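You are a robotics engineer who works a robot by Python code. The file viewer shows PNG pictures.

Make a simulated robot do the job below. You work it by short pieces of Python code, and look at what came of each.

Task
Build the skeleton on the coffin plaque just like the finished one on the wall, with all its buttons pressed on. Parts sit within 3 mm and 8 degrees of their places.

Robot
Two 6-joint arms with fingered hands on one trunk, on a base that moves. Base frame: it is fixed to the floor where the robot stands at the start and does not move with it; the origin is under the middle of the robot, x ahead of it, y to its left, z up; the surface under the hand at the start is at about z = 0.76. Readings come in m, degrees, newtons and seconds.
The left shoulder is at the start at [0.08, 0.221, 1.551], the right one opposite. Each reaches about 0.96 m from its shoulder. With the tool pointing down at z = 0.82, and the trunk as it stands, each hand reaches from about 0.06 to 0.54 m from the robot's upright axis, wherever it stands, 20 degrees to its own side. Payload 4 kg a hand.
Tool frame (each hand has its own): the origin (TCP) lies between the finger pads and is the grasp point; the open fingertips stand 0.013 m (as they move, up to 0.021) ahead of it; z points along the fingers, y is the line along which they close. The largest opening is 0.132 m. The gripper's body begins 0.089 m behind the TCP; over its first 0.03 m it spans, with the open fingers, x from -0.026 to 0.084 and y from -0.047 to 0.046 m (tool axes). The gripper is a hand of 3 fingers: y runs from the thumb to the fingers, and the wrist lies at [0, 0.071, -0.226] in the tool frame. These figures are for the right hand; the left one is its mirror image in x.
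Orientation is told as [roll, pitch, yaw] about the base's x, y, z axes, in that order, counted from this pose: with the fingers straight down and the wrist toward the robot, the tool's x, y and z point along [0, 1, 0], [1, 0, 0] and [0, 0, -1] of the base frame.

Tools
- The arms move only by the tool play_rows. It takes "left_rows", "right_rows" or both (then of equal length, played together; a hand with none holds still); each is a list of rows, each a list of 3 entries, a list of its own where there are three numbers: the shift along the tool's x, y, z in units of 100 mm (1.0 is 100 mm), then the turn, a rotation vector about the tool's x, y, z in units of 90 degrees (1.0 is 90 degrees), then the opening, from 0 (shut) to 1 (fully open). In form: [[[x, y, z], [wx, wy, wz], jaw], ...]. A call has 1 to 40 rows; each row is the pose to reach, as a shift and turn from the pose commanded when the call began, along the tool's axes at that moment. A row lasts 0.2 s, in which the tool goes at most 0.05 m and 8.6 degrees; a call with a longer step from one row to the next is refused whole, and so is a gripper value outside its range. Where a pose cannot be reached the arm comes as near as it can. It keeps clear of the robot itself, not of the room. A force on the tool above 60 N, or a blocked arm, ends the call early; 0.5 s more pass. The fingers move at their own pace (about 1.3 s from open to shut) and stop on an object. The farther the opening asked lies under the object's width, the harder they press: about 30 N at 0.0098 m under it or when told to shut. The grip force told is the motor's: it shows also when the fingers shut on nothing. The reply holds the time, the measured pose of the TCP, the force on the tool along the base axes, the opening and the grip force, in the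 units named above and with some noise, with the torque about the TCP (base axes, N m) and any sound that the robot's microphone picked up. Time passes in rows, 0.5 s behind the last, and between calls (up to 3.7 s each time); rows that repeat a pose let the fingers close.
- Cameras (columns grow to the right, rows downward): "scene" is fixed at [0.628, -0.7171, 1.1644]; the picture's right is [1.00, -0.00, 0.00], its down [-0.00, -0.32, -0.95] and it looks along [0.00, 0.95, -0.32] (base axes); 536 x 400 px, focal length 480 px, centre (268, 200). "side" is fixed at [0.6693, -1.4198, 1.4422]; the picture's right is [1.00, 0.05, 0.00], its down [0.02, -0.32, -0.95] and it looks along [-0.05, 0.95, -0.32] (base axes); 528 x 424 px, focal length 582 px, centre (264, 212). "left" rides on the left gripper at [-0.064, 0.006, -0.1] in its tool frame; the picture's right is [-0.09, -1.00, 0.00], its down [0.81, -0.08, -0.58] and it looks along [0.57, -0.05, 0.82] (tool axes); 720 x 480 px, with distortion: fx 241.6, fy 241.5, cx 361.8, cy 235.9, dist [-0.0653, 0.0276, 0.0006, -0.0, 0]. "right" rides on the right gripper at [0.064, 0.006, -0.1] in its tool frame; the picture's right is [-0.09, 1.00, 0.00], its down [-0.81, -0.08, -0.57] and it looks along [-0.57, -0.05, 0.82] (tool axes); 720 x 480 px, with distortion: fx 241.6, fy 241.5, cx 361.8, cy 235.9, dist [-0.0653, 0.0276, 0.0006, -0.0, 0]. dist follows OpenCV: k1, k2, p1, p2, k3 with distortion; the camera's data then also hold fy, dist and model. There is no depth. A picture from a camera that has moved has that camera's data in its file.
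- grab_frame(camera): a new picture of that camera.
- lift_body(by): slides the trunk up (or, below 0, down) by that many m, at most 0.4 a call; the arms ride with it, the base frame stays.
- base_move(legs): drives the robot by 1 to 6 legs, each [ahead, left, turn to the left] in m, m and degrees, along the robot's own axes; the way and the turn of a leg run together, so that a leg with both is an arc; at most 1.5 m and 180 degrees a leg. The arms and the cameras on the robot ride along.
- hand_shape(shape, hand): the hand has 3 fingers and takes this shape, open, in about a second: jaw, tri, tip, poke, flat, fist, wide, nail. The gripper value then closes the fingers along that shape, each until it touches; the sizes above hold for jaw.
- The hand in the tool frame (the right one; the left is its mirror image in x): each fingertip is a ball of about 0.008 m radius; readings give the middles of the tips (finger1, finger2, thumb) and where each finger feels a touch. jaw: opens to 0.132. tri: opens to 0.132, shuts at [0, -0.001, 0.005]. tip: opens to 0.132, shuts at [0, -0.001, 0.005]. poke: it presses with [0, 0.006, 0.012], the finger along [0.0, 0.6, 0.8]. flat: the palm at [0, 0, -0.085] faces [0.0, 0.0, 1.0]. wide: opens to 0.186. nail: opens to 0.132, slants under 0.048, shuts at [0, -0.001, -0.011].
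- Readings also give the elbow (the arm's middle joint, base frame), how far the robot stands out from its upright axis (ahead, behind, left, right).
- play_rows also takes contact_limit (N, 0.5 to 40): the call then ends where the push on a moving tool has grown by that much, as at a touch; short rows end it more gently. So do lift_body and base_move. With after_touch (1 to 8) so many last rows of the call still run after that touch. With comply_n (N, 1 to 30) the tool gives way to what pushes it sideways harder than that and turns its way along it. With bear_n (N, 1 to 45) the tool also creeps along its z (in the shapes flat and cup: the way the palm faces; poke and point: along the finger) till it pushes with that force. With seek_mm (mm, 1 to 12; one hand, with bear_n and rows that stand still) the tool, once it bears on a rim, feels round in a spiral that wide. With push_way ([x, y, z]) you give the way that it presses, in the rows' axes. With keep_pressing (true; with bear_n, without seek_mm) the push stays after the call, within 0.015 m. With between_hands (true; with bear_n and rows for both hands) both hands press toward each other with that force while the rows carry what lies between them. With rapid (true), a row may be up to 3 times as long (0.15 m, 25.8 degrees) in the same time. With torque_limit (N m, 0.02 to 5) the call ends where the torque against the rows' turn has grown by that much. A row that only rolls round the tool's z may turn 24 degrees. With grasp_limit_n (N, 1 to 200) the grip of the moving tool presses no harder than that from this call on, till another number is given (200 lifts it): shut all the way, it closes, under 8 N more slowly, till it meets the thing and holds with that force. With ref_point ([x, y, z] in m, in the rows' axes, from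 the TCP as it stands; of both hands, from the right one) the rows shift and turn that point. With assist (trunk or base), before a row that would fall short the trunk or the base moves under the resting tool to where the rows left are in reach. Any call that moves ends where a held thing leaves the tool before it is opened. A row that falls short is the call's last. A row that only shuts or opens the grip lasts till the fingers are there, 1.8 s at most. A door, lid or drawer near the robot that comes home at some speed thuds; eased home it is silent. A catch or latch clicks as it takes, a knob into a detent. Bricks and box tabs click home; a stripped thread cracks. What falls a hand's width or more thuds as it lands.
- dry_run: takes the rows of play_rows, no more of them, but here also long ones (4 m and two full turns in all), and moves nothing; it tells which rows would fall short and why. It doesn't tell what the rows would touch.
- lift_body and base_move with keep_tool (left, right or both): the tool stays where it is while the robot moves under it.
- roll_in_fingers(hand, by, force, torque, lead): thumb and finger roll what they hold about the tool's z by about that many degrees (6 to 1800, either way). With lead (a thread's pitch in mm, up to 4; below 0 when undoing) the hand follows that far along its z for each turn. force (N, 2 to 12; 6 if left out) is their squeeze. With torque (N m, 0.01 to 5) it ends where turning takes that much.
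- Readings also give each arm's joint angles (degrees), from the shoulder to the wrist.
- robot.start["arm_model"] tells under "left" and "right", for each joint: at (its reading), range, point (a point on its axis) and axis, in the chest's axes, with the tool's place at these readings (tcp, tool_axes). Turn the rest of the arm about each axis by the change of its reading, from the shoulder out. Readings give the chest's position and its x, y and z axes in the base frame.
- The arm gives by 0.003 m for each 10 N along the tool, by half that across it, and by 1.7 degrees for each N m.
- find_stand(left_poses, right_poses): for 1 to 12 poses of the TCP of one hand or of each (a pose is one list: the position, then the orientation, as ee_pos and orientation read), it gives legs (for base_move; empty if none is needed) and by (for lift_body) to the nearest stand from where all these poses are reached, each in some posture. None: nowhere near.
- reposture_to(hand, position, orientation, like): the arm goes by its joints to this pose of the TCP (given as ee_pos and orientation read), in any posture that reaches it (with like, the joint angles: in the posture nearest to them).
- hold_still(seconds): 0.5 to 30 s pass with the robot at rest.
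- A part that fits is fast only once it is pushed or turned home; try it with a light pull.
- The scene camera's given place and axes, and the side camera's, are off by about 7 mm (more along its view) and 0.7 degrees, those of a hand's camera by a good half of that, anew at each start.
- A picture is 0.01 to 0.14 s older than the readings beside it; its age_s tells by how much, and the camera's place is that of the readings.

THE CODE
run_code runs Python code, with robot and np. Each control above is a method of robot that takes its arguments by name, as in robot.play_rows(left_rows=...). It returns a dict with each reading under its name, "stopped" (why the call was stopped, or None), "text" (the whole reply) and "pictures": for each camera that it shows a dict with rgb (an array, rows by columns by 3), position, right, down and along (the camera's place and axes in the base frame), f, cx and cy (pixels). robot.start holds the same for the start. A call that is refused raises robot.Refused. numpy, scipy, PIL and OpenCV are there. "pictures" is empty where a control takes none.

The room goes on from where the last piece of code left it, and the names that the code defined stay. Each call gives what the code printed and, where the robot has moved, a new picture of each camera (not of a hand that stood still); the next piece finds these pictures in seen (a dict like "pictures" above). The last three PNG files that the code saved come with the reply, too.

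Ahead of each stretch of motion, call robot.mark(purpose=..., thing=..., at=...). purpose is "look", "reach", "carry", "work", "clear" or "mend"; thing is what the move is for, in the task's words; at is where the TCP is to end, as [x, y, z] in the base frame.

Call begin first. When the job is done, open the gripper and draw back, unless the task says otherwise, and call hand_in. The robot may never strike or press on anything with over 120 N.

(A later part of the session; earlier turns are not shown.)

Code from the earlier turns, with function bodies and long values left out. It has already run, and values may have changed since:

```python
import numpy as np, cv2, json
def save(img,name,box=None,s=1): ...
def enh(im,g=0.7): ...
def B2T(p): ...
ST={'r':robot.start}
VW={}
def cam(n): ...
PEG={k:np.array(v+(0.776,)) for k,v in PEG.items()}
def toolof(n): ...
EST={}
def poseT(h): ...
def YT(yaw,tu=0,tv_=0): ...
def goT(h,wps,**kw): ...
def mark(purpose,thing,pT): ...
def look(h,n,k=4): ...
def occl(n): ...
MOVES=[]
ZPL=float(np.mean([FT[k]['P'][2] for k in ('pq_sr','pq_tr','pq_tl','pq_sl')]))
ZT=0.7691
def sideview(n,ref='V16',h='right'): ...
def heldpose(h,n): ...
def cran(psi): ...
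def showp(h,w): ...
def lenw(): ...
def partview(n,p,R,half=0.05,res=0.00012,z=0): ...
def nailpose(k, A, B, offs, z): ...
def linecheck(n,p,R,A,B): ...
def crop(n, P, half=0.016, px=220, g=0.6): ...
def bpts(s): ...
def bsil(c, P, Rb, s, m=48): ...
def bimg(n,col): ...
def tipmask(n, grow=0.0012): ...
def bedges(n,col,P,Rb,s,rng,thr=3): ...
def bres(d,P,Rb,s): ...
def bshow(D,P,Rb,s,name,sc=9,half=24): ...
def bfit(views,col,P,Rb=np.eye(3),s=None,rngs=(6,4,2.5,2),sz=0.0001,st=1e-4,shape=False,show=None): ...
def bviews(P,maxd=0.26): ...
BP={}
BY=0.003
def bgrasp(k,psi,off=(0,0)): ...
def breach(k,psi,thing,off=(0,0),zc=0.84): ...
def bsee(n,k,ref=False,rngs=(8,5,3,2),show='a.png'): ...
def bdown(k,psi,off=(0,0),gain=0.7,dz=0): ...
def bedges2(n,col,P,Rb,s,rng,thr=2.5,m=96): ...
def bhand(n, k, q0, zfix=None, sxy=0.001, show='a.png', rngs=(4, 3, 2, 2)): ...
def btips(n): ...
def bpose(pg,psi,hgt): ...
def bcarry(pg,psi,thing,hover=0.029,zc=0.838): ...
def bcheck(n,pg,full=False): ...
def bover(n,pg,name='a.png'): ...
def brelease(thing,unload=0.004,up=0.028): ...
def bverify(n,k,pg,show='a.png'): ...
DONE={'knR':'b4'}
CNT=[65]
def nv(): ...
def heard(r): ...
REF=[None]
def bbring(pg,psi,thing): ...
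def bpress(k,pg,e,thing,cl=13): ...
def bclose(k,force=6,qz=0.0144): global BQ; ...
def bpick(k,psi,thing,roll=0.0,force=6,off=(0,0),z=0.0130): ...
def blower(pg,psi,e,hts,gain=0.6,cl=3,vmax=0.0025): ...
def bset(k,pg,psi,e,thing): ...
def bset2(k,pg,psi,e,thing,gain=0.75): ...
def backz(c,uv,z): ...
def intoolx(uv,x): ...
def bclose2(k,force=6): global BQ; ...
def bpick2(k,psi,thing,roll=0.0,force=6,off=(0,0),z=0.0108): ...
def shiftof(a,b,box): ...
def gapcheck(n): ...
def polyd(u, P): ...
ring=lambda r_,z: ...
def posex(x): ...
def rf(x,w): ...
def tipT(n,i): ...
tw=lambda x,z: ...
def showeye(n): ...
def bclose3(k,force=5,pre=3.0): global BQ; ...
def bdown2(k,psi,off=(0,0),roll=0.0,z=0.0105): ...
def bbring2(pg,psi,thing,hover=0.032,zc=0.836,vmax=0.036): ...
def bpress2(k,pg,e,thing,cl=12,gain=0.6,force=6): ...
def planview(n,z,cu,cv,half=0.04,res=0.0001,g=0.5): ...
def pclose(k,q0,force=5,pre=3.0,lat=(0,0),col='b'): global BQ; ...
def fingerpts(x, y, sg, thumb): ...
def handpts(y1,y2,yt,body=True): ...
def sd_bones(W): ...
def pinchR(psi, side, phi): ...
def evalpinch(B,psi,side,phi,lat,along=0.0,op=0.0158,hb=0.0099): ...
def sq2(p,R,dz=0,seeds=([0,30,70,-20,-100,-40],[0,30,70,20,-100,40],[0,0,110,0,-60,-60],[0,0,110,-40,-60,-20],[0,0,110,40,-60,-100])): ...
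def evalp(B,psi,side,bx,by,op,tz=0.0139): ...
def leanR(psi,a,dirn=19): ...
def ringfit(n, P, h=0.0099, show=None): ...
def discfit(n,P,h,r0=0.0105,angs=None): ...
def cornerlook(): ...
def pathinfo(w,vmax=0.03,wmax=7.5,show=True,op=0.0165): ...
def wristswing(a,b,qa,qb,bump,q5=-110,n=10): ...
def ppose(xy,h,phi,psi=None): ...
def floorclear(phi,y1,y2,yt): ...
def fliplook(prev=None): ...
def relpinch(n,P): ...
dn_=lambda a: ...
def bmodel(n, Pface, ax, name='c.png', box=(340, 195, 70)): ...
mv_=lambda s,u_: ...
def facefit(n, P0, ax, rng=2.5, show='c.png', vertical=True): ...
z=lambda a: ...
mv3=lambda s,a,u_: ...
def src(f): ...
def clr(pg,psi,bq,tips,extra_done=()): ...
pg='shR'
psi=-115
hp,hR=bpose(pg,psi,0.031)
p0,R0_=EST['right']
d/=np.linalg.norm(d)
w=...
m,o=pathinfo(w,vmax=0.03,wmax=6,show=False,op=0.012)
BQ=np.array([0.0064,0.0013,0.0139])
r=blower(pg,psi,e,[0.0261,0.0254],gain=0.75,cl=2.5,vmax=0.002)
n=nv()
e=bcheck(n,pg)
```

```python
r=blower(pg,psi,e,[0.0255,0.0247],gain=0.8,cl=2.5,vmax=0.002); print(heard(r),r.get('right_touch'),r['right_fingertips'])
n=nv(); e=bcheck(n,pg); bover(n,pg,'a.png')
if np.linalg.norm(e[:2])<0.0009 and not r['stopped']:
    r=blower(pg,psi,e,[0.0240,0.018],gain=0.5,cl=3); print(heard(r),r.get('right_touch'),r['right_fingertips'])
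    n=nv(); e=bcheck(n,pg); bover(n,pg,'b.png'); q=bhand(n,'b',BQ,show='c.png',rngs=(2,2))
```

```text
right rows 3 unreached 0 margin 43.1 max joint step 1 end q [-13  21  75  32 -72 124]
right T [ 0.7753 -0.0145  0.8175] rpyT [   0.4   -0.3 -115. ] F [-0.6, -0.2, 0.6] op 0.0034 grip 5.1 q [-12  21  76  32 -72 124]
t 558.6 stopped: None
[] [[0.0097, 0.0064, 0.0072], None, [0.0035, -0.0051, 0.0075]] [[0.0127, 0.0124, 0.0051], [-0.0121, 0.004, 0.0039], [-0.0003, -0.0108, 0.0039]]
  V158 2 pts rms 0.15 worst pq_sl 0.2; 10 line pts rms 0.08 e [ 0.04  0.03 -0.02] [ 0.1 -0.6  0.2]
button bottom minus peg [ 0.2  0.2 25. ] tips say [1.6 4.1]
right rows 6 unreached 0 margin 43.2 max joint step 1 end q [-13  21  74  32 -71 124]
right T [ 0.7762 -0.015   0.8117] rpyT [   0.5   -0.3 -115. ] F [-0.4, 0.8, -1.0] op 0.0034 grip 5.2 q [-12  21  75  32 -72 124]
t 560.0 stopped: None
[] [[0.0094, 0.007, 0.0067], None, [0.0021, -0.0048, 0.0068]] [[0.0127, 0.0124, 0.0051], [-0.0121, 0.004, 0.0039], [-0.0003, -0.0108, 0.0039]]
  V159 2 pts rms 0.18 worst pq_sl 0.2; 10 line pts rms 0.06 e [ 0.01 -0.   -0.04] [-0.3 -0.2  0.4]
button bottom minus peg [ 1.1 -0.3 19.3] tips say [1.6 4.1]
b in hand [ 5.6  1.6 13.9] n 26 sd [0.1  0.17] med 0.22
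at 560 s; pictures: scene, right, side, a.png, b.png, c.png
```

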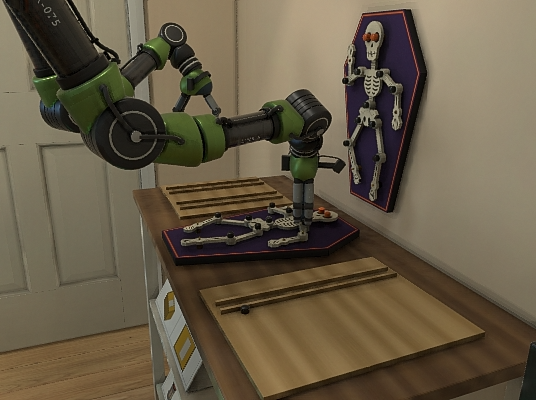

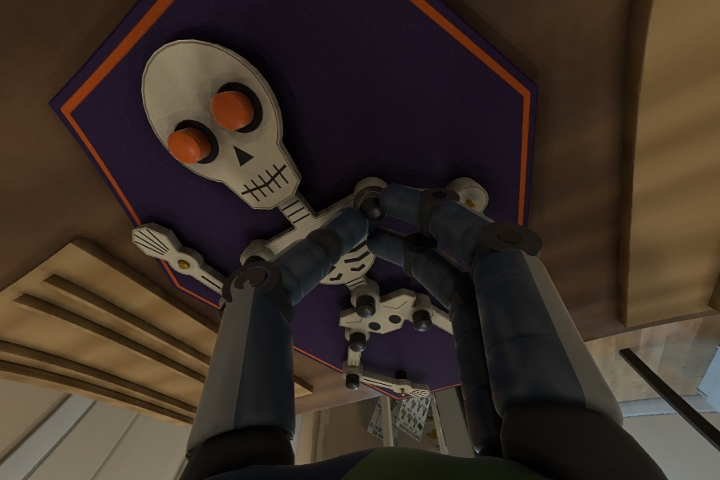

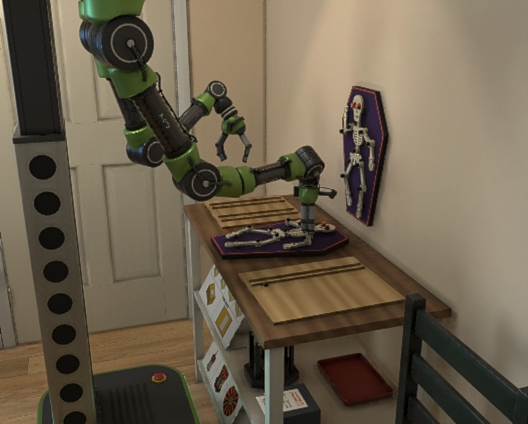

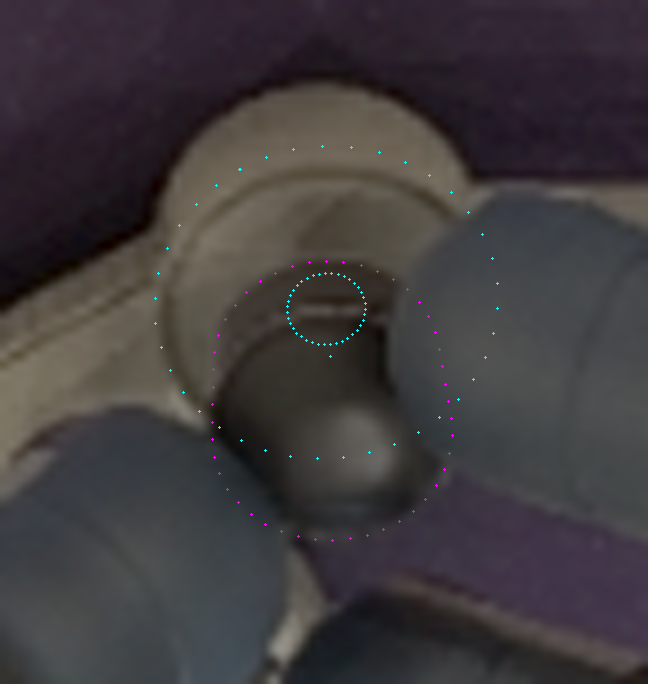

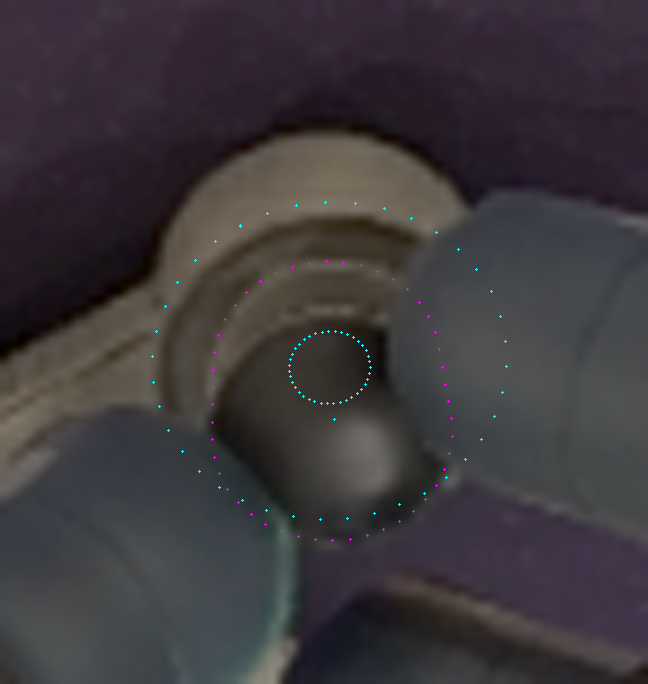

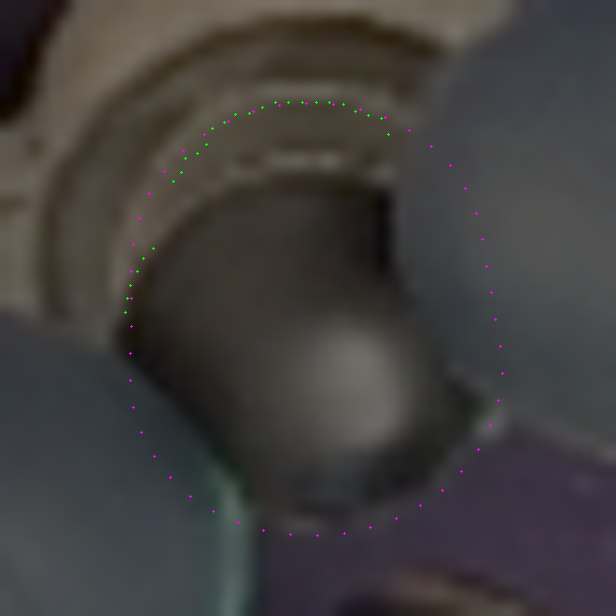

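```python
ok=bpress2('b1',pg,e,'black button',gain=0.3); print(ok,DONE)
```

```text
right rows 10 unreached 0 margin 44.0 max joint step 1 end q [-13  21  72  32 -70 123]
right T [ 0.7761 -0.0155  0.8097] rpyT [   0.7   -0.4 -115.1] F [-1.7, -0.5, 4.3] op 0.0036 grip 5.9 q [-13  21  75  32 -71 124]
t 562.4 stopped: stopped in row 10 (right hand): the force on the tool changed by as much as was asked; the commanded pose now lies on the row's line, as far along as the tool got
['heard: snap'] [0.18, -1.99, 12.73] [[0.009, 0.0083, 0.0059], None, [0.0031, -0.0034, 0.0043]]
right T [ 0.7752 -0.0138  0.8375] rpyT [   0.8   -0.3 -115.1] F [-0.3, -0.3, 1.0] op 0.0167 grip 0.1 q [-13  21  79  31 -75 126]
t 565.1 stopped: None
[]
  V160 3 pts rms 0.18 worst pq_sl 0.2; 12 line pts rms 0.07 e [ 0.   -0.02 -0.04] [-0.5 -0.3  0.4]
shR button (height fixed) minus peg [-0.3  0.2 17.4] {'n': [38], 'med': 0.28, 'sd': [0.14, 0.11, 0.1]}
True {'knR': 'b4', 'knL': 'b7', 'hipL': 'b9', 'hipR': 'b8', 'waist': 'b3', 'eyeR': 'o1', 'eyeL': 'o2', 'shL': 'b2', 'elL': 'b5', 'shR': 'b1'}
at 565 s; pictures: scene, right, side, a.png
```

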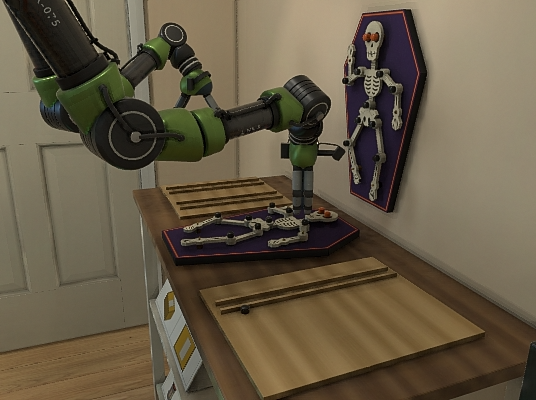

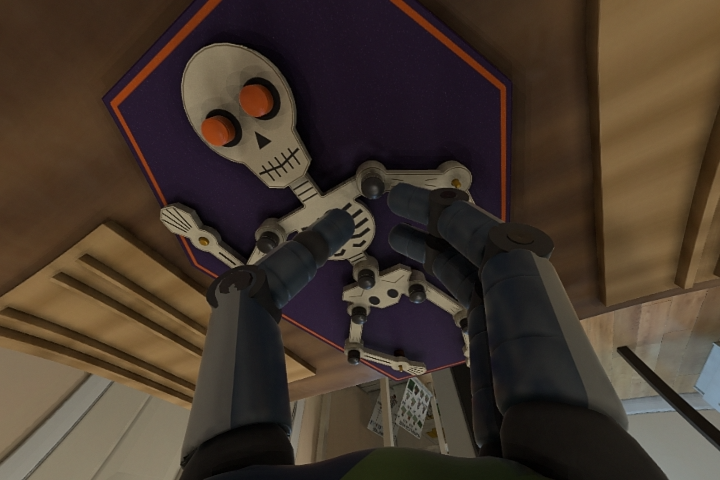

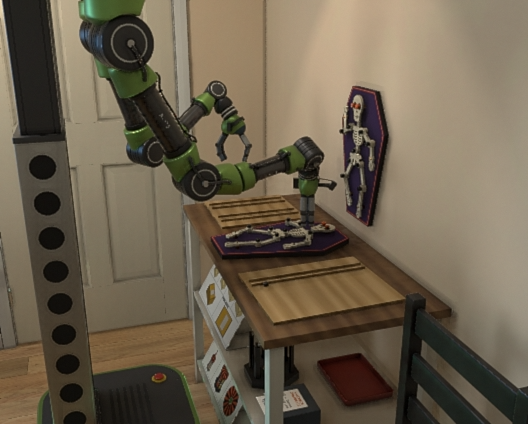

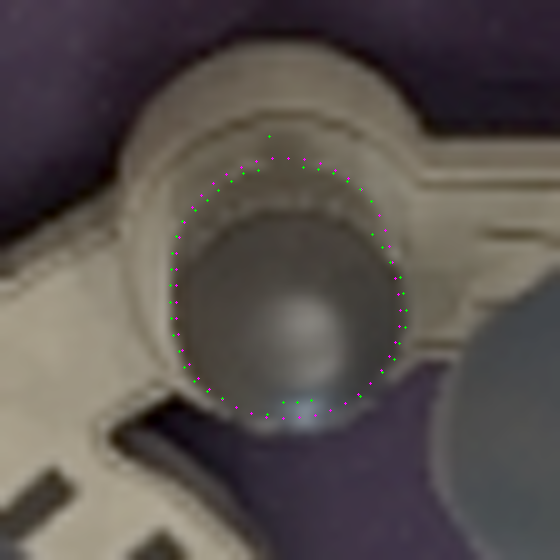

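```python
for n_ in ('V118','V119','V120'):
    tp,tR=toolof(n_); g=tp+tR@[0.0045,0.001,0]; g[2]=ZT
    f=bfit([n_],'b',g,rngs=(8,5,3,2)); print(n_,np.round(f[0],4),f[3],'in tool',np.round(tR.T@(f[0]-tp)*1e3,1),'psi',np.degrees(np.arctan2(tR[1,1],tR[0,1])))
def railsd(W,v0=-0.2585,u0=0.5572,ang=1.0,wd=0.008):
    s=(W[:,1]-v0)-(W[:,0]-u0)*np.tan(np.radians(ang)); a=np.abs(s-wd/2)-wd/2; b=W[:,2]-0.777
    return np.hypot(np.maximum(a,0),np.maximum(b,0))+np.minimum(np.maximum(a,b),0)
for psi in (-150,-153,-156,-159,-162):
    for o in (0.0015,0.0022,0.003):
        Rt=YT(psi); mid=np.array([-0.006,0.0003,0]); p=np.r_[(BP['b6']-Rt@mid)[:2],ZT+0.014]+[0,-o,0]
        res=[]
        for t in ((0.0163,0.0163,-0.0172),(0.0056,0.0121,-0.0115)):
            C_,R_,i_=handpts(*t); W=p+C_@Rt.T; d=railsd(W)-R_; res+= [d[i_==1].min()*1e3,d[i_==2].min()*1e3]
        print(psi,o,'open f2,th / closed f2,th',np.round(res,1),'button in tool',np.round(Rt.T@(BP['b6']-p)*1e3,1))
save(np.hstack([cv2.resize(enh(cam(n_)['rgb'][160:280,310:450],0.5),None,fx=4,fy=4,interpolation=cv2.INTER_CUBIC) for n_ in ('V119','V120','V121')]),'a.png')
```

```text
V118 [ 0.6152 -0.2148  0.7691] {'n': [32], 'med': 0.15, 'sd': [0.11, 0.13, 0.1]} in tool [ 5.6 -0.9 36.4] psi 158.82451435391695
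V119 [ 0.6163 -0.215   0.7691] {'n': [41], 'med': 0.17, 'sd': [0.1, 0.1, 0.1]} in tool [ 5.3  0.8 14.4] psi 158.88237518086729
V120 [ 0.6138 -0.2134  0.7691] {'n': [17], 'med': 0.16, 'sd': [0.16, 0.15, 0.1]} in tool [ 4.3  3.1 14.2] psi 158.85347282044708
-150 0.0015 open f2,th / closed f2,th [ 3.  -2.9  1.  -0.3] button in tool [-7.3 -0.5 14. ]
-150 0.0022 open f2,th / closed f2,th [ 3.7 -2.3  1.7  0.2] button in tool [-7.9 -0.8 14. ]
-150 0.003 open f2,th / closed f2,th [ 4.5 -1.5  2.5  0.9] button in tool [-8.6 -1.2 14. ]
-153 0.0015 open f2,th / closed f2,th [ 2.2 -2.   0.4  0.3] button in tool [-7.3 -0.4 14. ]
-153 0.0022 open f2,th / closed f2,th [ 2.9 -1.4  1.   0.9] button in tool [-8.  -0.7 14. ]
-153 0.003 open f2,th / closed f2,th [ 3.7 -0.6  1.8  1.6] button in tool [-8.7 -1.1 14. ]
-156 0.0015 open f2,th / closed f2,th [ 1.3 -1.1 -0.3  1. ] button in tool [-7.4 -0.3 14. ]
-156 0.0022 open f2,th / closed f2,th [ 2.  -0.4  0.4  1.6] button in tool [-8.  -0.6 14. ]
-156 0.003 open f2,th / closed f2,th [2.8 0.3 1.2 2.3] button in tool [-8.7 -0.9 14. ]
-159 0.0015 open f2,th / closed f2,th [ 0.4 -0.2 -1.   1.7] button in tool [-7.4 -0.2 14. ]
-159 0.0022 open f2,th / closed f2,th [ 1.1  0.5 -0.3  2.3] button in tool [-8.1 -0.5 14. ]
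-159 0.003 open f2,th / closed f2,th [1.9 1.3 0.5 3.1] button in tool [-8.8 -0.8 14. ]
-162 0.0015 open f2,th / closed f2,th [-0.5  0.7 -1.7  2.4] button in tool [-7.4 -0.2 14. ]
-162 0.0022 open f2,th / closed f2,th [ 0.2  1.4 -1.   3. ] button in tool [-8.1 -0.4 14. ]
-162 0.003 open f2,th / closed f2,th [ 1.   2.2 -0.2  3.8] button in tool [-8.9 -0.6 14. ]
at 565 s; pictures: a.png
```

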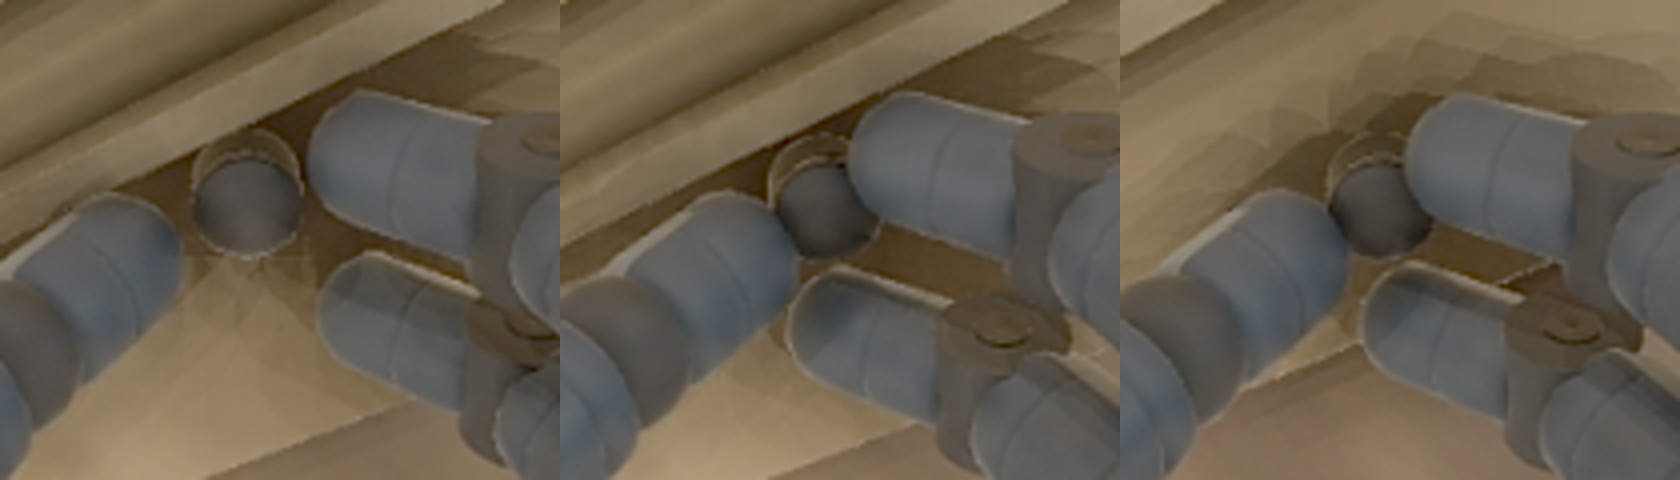

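```python
psi=-157; off6=(-0.0083,-0.0004-BY)
t,Rt=bgrasp('b6',psi,off6); p0,R0_=EST['right']; d=t-p0; d[2]=0; d/=np.linalg.norm(d)
w=[(np.r_[(p0+0.06*d)[:2],0.840],YT(-122),None),(np.r_[(t-0.03*d)[:2],0.828],Rt,0.10),(t+[0,0,0.022],Rt,0.10)]
m,o=pathinfo(w,vmax=0.04,wmax=7,show=False); print(m,o.min(0))
assert m>5 and o[:,0].min()>8 and o[:,1].min()>8
mark('reach','black button',t)
r=goT('right',w,vmax=0.04,wmax=7,hold=2); print(heard(r),r['right_fingertips'])
n=nv(); q=bsee(n,'b6',show='a.png'); print(EST['right'][0],BP['b6'])
save(planview(n,0.777,0.557,-0.265,half=0.035),'b.png')
```

```text
right rows 11 unreached 0 margin 29.0 max joint step 7 end q [ 23 -16 116  29 -73 132]
29.027654654118436 [18.30528393 14.75520646  0.61443547]
right rows 13 unreached 0 margin 29.0 max joint step 7 end q [ 23 -16 116  29 -73 132]
right T [ 0.559  -0.2746  0.8046] rpyT [  -0.2    0.2 -156.8] F [-0.2, 0.7, 0.8] op 0.0144 grip 0.0 q [ 24 -16 116  30 -73 131]
t 567.9 stopped: None
[] [[0.0115, 0.0153, 0.0051], [-0.0111, 0.0153, 0.0047], [0.0006, -0.0156, 0.0039]]
b6 moved [-0.7 -0.2 -0. ] {'n': [41], 'med': 0.15, 'sd': [0.12, 0.11, 0.1]} in tool [-9.9 -1.4 35.2]
[ 0.55892057 -0.27516619  0.80426986] [ 0.55646698 -0.26546332  0.76909882]
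at 568 s; pictures: scene, right, side, a.png, b.png
```

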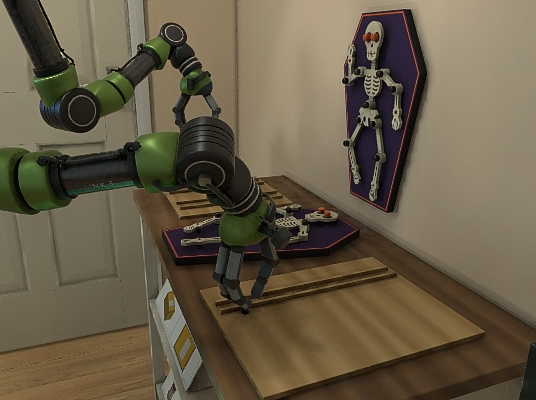

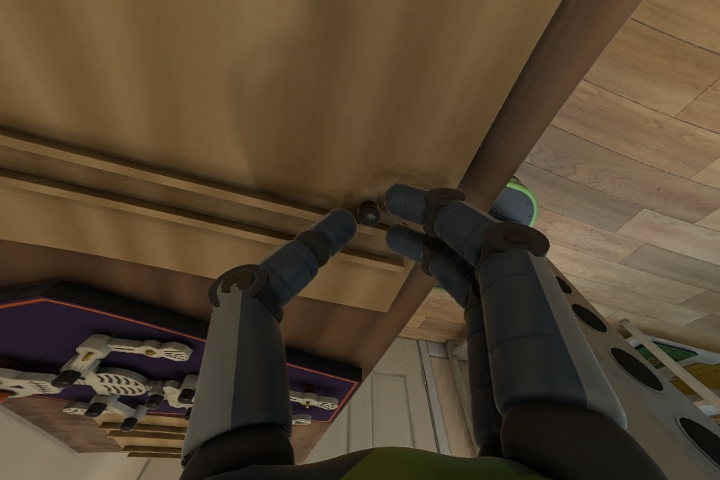

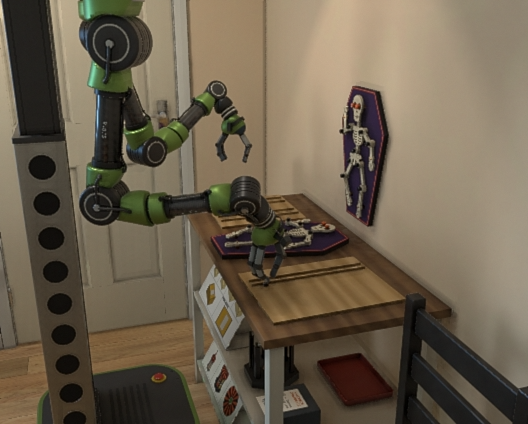

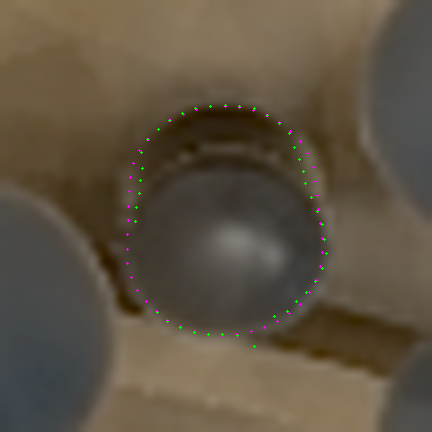

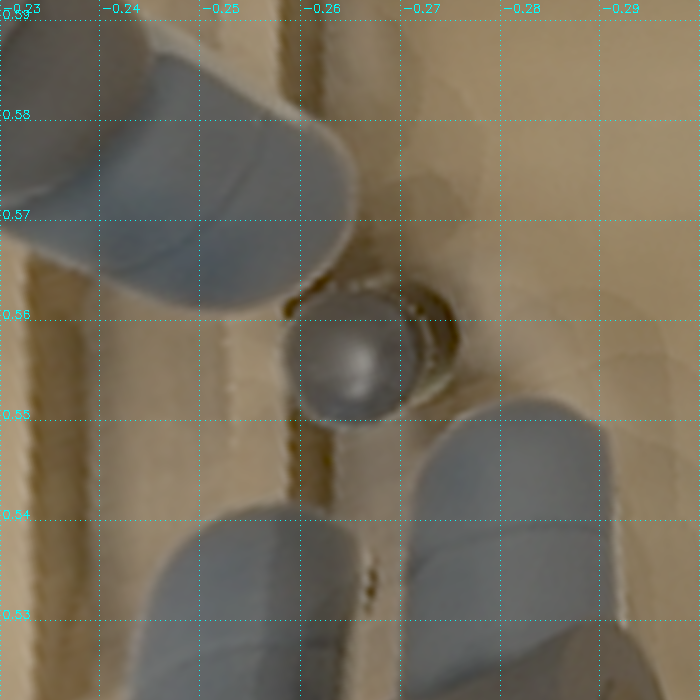

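```python
off6=(-0.0079,0.0003-BY)
ok=bdown2('b6',psi,off=off6); print(ok,EST['right'][0],ST['r']['right_fingertips'])
save(cv2.resize(enh(cam('V%d'%(CNT[0]-1))['rgb'][170:280,310:450],0.5),None,fx=6,fy=6,interpolation=cv2.INTER_CUBIC),'a.png')
```

```text
right rows 10 unreached 0 margin 31.3 max joint step 1 end q [ 23 -16 112  30 -69 130]
right T [ 0.5606 -0.273   0.7838] rpyT [   0.2   -0.2 -157.3] F [0.4, -0.3, 1.4] op 0.0141 grip 0.0 q [ 24 -16 113  29 -69 130]
t 570.6 stopped: stopped in row 10 (right hand): the force on the tool changed by as much as was asked; the commanded pose now lies on the row's line, as far along as the tool got
[] touch [None, None, [-0.0016, -0.0168, 0.0157]]
b6 moved [0.9 1.  0. ] {'n': [38], 'med': 0.21, 'sd': [0.12, 0.11, 0.1]} in tool [-8.9 -0.4 14.3]
True [ 0.56041966 -0.27275996  0.78346838] [[0.0115, 0.0153, 0.0051], [-0.0111, 0.0153, 0.0047], [0.0006, -0.0156, 0.0039]]
at 571 s; pictures: scene, right, side, b.png, a.png
```

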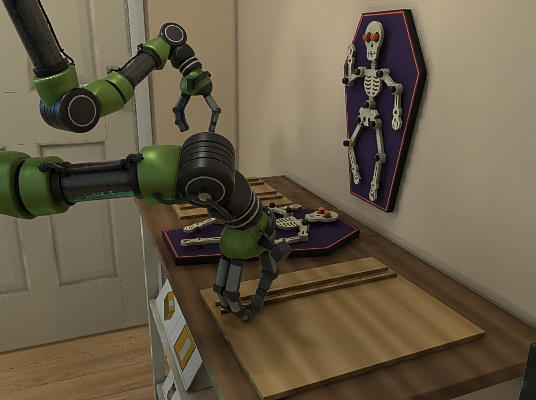

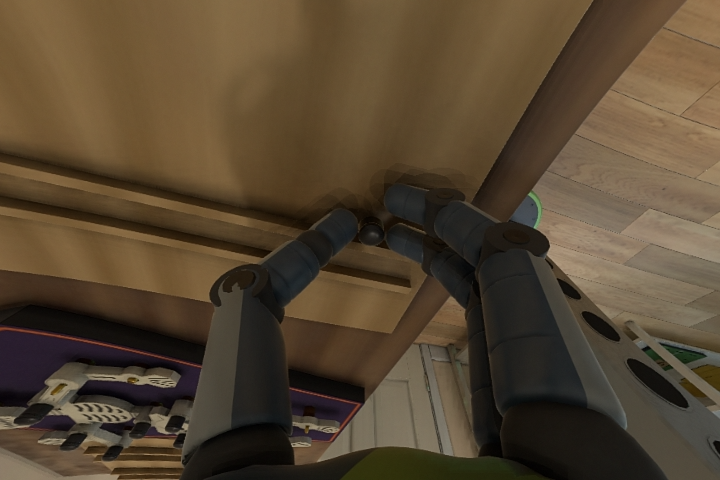

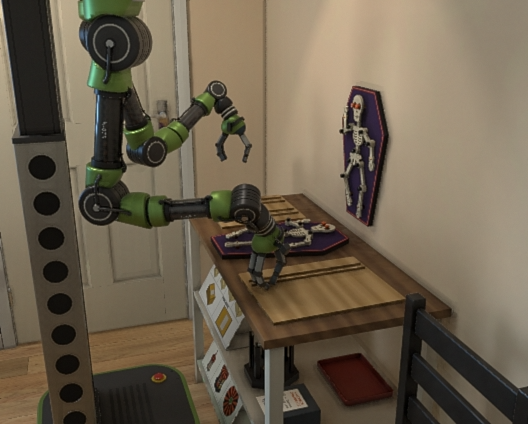

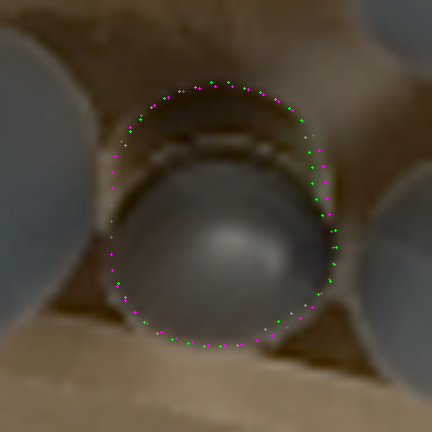

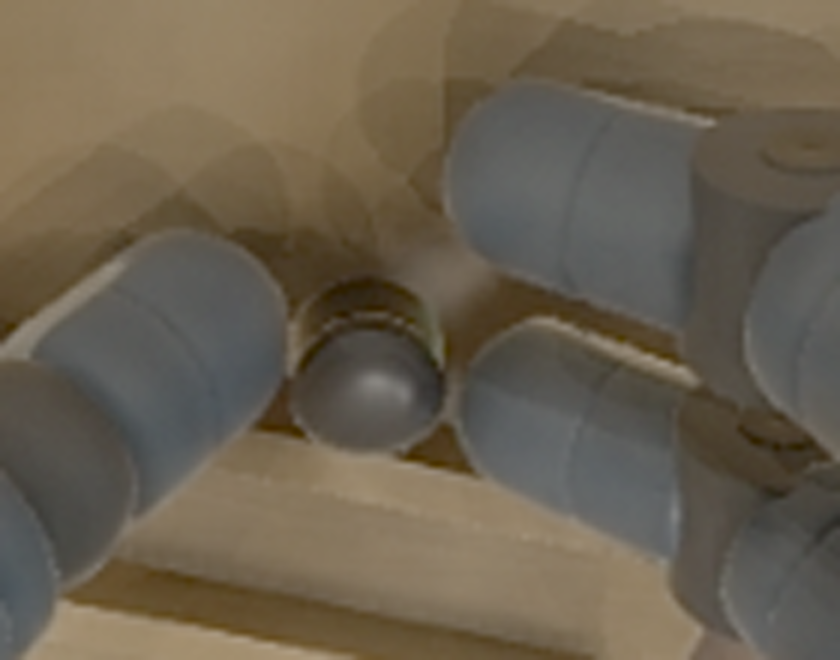

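```python
r=pclose('b6',(-0.0078,0.0008,0.0141),lat=(-0.0012,-0.0003))
BQ=bhand(REF[0],'b',BQ,rngs=(2.5,2,2),show='c.png'); print(EST['right'])
```

```text
right T [ 0.5611 -0.2714  0.7831] rpyT [   0.3   -0.2 -157.3] F [-0.7, 0.6, 3.3] op 0.0042 grip 4.5 q [ 23 -16 113  29 -69 130]
t 572.1 stopped: None
[0.7, 0.46, 3.23] [None, [-0.0105, 0.0091, 0.0079], [-0.0043, -0.0053, 0.0058]] [[0.012, 0.005, 0.0036], [-0.0122, 0.0125, 0.0048], [0.0003, -0.0098, 0.0039]]
b in hand [-8.4  0.6 14.1] n 35 sd [0.11 0.15] med 0.25
b in hand [-8.4  0.5 14.1] n 37 sd [0.11 0.15] med 0.25
(array([ 0.56094172, -0.27199624,  0.78285743]), array([[ 0.38587784, -0.9225633 , -0.00037968],
       [-0.92255229, -0.38582453, -0.00487956],
       [ 0.00430623,  0.00222765, -0.99994691]]))
at 572 s; pictures: scene, right, side, a.png, c.png
```

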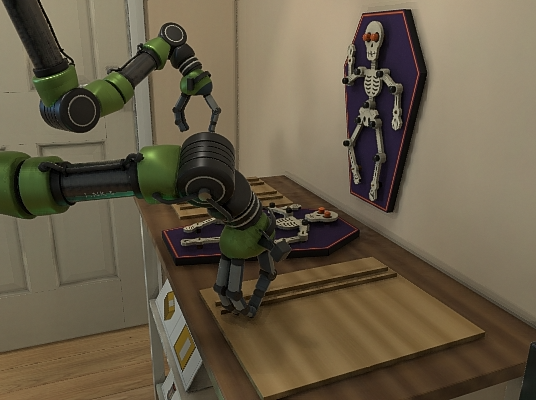

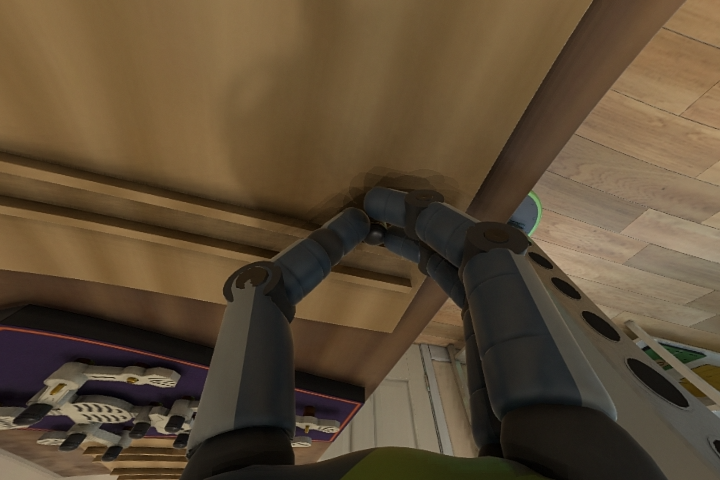

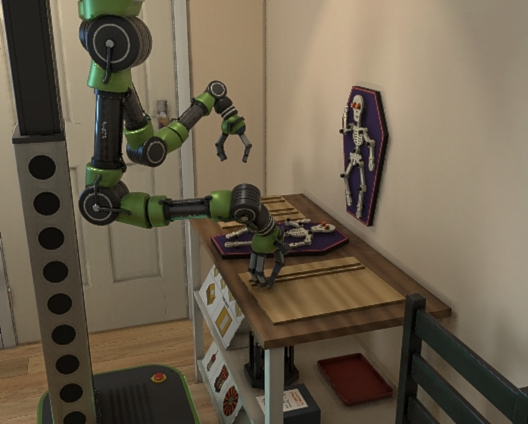

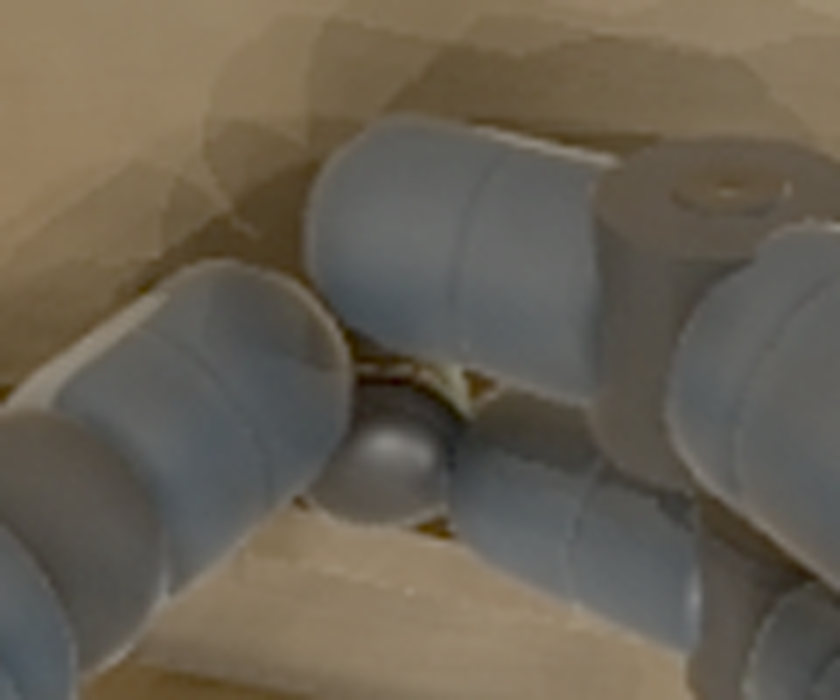

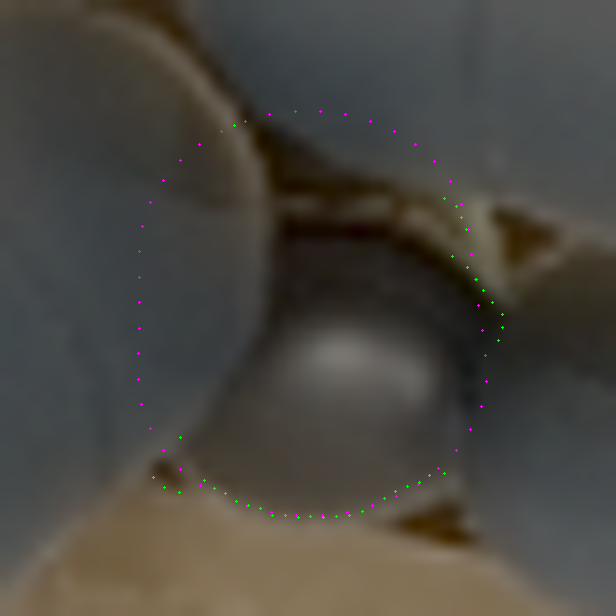

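```python
pg='elR'; hp,hR=bpose(pg,-138,0.031); mark('carry','black button',hp-[0,0,0.031-0.0176])
p0,R0_=EST['right']
r=goT('right',[(p0+[0,-0.0008,0.003],R0_,None),(p0+[0.001,-0.003,0.009],R0_,None)],vmax=0.003,wmax=2,hold=2); print(heard(r),r.get('right_touch'),r['right_fingertips'])
n=nv(); look('right',n); VW[n]['out']=True; EST['right']=toolof(n); print(EST['right'][0])
q=bhand(n,'b',BQ,rngs=(2.5,2,2),show='c.png')
save(np.hstack([cv2.resize(enh(cam(m_)['rgb'][200:260,345:405],0.45),None,fx=10,fy=10,interpolation=cv2.INTER_CUBIC) for m_ in (REF[0],n)]),'a.png')
```

```text
right rows 8 unreached 0 margin 33.4 max joint step 0 end q [ 23 -16 114  29 -70 131]
right T [ 0.5622 -0.2747  0.7916] rpyT [   0.2   -0.2 -157.3] F [-0.5, 0.4, -0.8] op 0.0029 grip 3.0 q [ 24 -16 114  29 -70 130]
t 573.8 stopped: None
[] [None, [-0.0086, 0.0074, 0.0053], [-0.0042, -0.0052, 0.0061]] [[0.0117, 0.0055, 0.0036], [-0.0113, 0.0128, 0.0067], [0.0003, -0.0098, 0.0039]]
[ 0.56125134 -0.27509914  0.79105693]
b in hand [-8.   0.9 14.1] n 45 sd [0.1  0.12] med 0.19
at 574 s; pictures: scene, right, side, c.png, a.png
```

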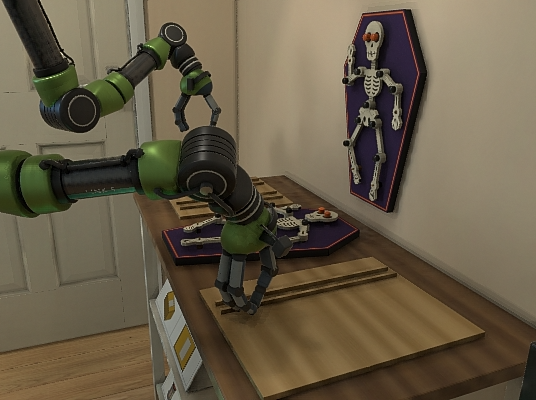

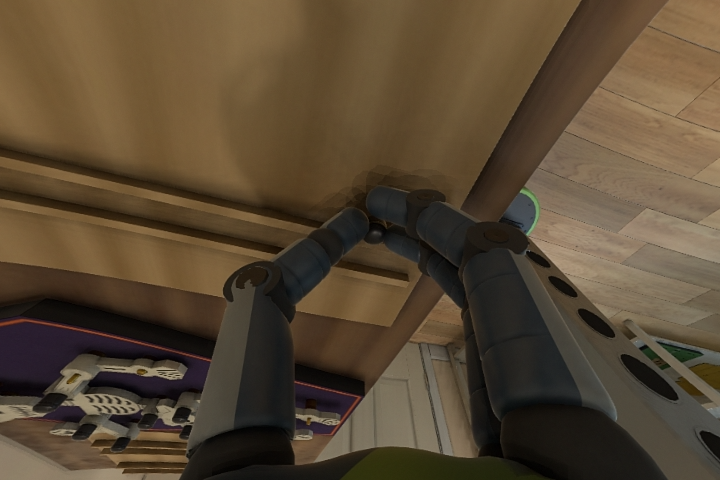

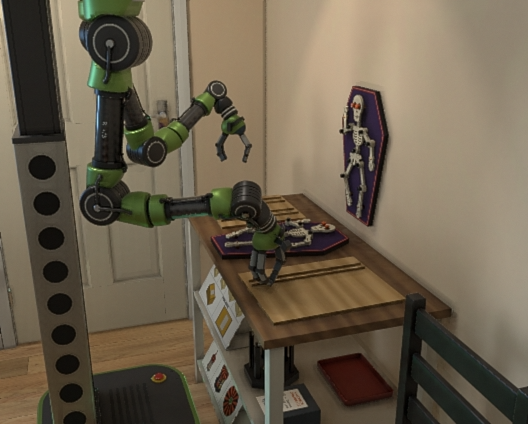

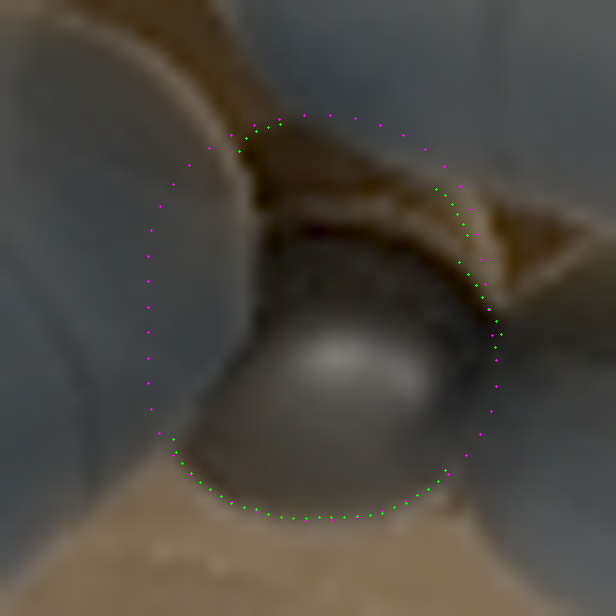

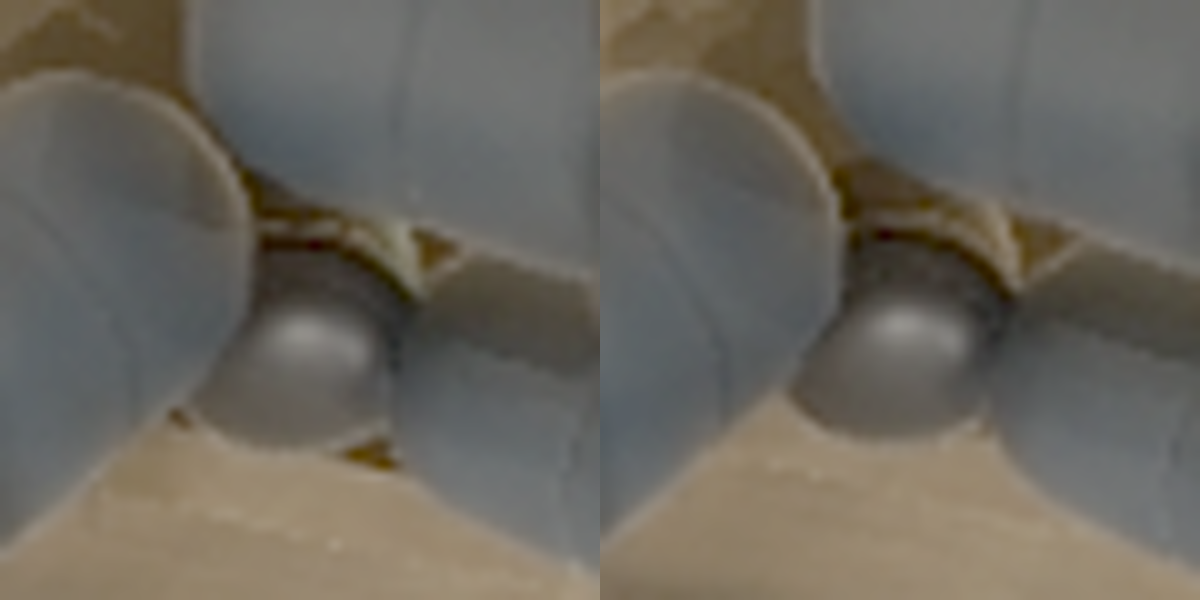

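```python
print(ST['r']['text'])
for m_ in MOVES:
    if m_['h']=='right' and m_['r']['t']>360 and m_['r']['right_opening']<0.009:
        a,b=m_['r0'],m_['r']
        kf=[k for k in b if 'grip' in k and k.startswith('right')][0]
        print('t %.1f'%b['t'],np.round(B2T(np.array(b['right_ee_pos'])),3),'op %.4f->%.4f'%(a['right_opening'],b['right_opening']),'grip',a[kf],'->',b[kf],'touch',[None if t is None else round(t[2]*1e3,1) for t in (b.get('right_touch') or [])])
```

```text
t: 573.8
left_ee_pos: [0.4729, 0.6252, 0.942]
left_orientation: [0.2, 0.0, 160.4]
left_contact_force: [0.6, 0.4, 0.1]
left_mean force: [-0.06, -0.28, -0.02]
left_ft_torque: [-0.02, 0.0, -0.03]
left_opening: 0.0652
left_grasp_force: 0.1
left_shape: jaw
left_fingertips: [[-0.0117, 0.041, 0.0048], [0.0129, 0.0411, 0.0052], [-0.0005, -0.0418, 0.0043]]
left_joint angles: [30.3, 11.9, 0.0, 110.1, 38.5, -103.1, 125.0]
left_elbow: [0.2067, 0.41, 1.0219]
right_ee_pos: [0.6227, -0.0615, 0.7916]
right_orientation: [0.2, -0.2, -136.9]
right_contact_force: [-0.5, 0.4, -0.8]
right_mean force: [0.09, -0.18, -0.08]
right_ft_torque: [-0.04, 0.02, 0.0]
right_opening: 0.0029
right_grasp_force: 3.0
right_shape: jaw
right_fingertips: [[0.0117, 0.0055, 0.0036], [-0.0113, 0.0128, 0.0067], [0.0003, -0.0098, 0.0039]]
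right_touch: [-, [-0.0086, 0.0074, 0.0053], [-0.0042, -0.0052, 0.0061]]
right_joint angles: [23.8, -16.0, 0.0, 114.0, 29.3, -70.4, 130.5]
right_elbow: [0.2243, -0.0894, 1.006]
right joints allow a turn about the tool's z of: [30.0, -70.0]
trunk travel left (down, up): [-0.632, 0.208]
robot x, y, heading: [0.1415, 0.0846, 20.4]
stands out: [0.565, 0.29, 0.497, 0.395]
chest position: [0.1419, 0.0854, 1.3789]
chest axes: [[0.9359, 0.3523, -0.0016], [-0.3523, 0.9359, -0.0004], [0.0013, 0.0009, 1.0]]
Traceback (most recent call last):
  File "code283", line 5, in <module>
    kf=[k for k in b if 'grip' in k and k.startswith('right')][0]
       ~~~~~~~~~~~~~~~~~~~~~~~~~~~~~~~~~~~~~~~~~~~~~~~~~~~~~~~^^^
IndexError: list index out of range
at 574 s; pictures: none, as the robot has not moved
```

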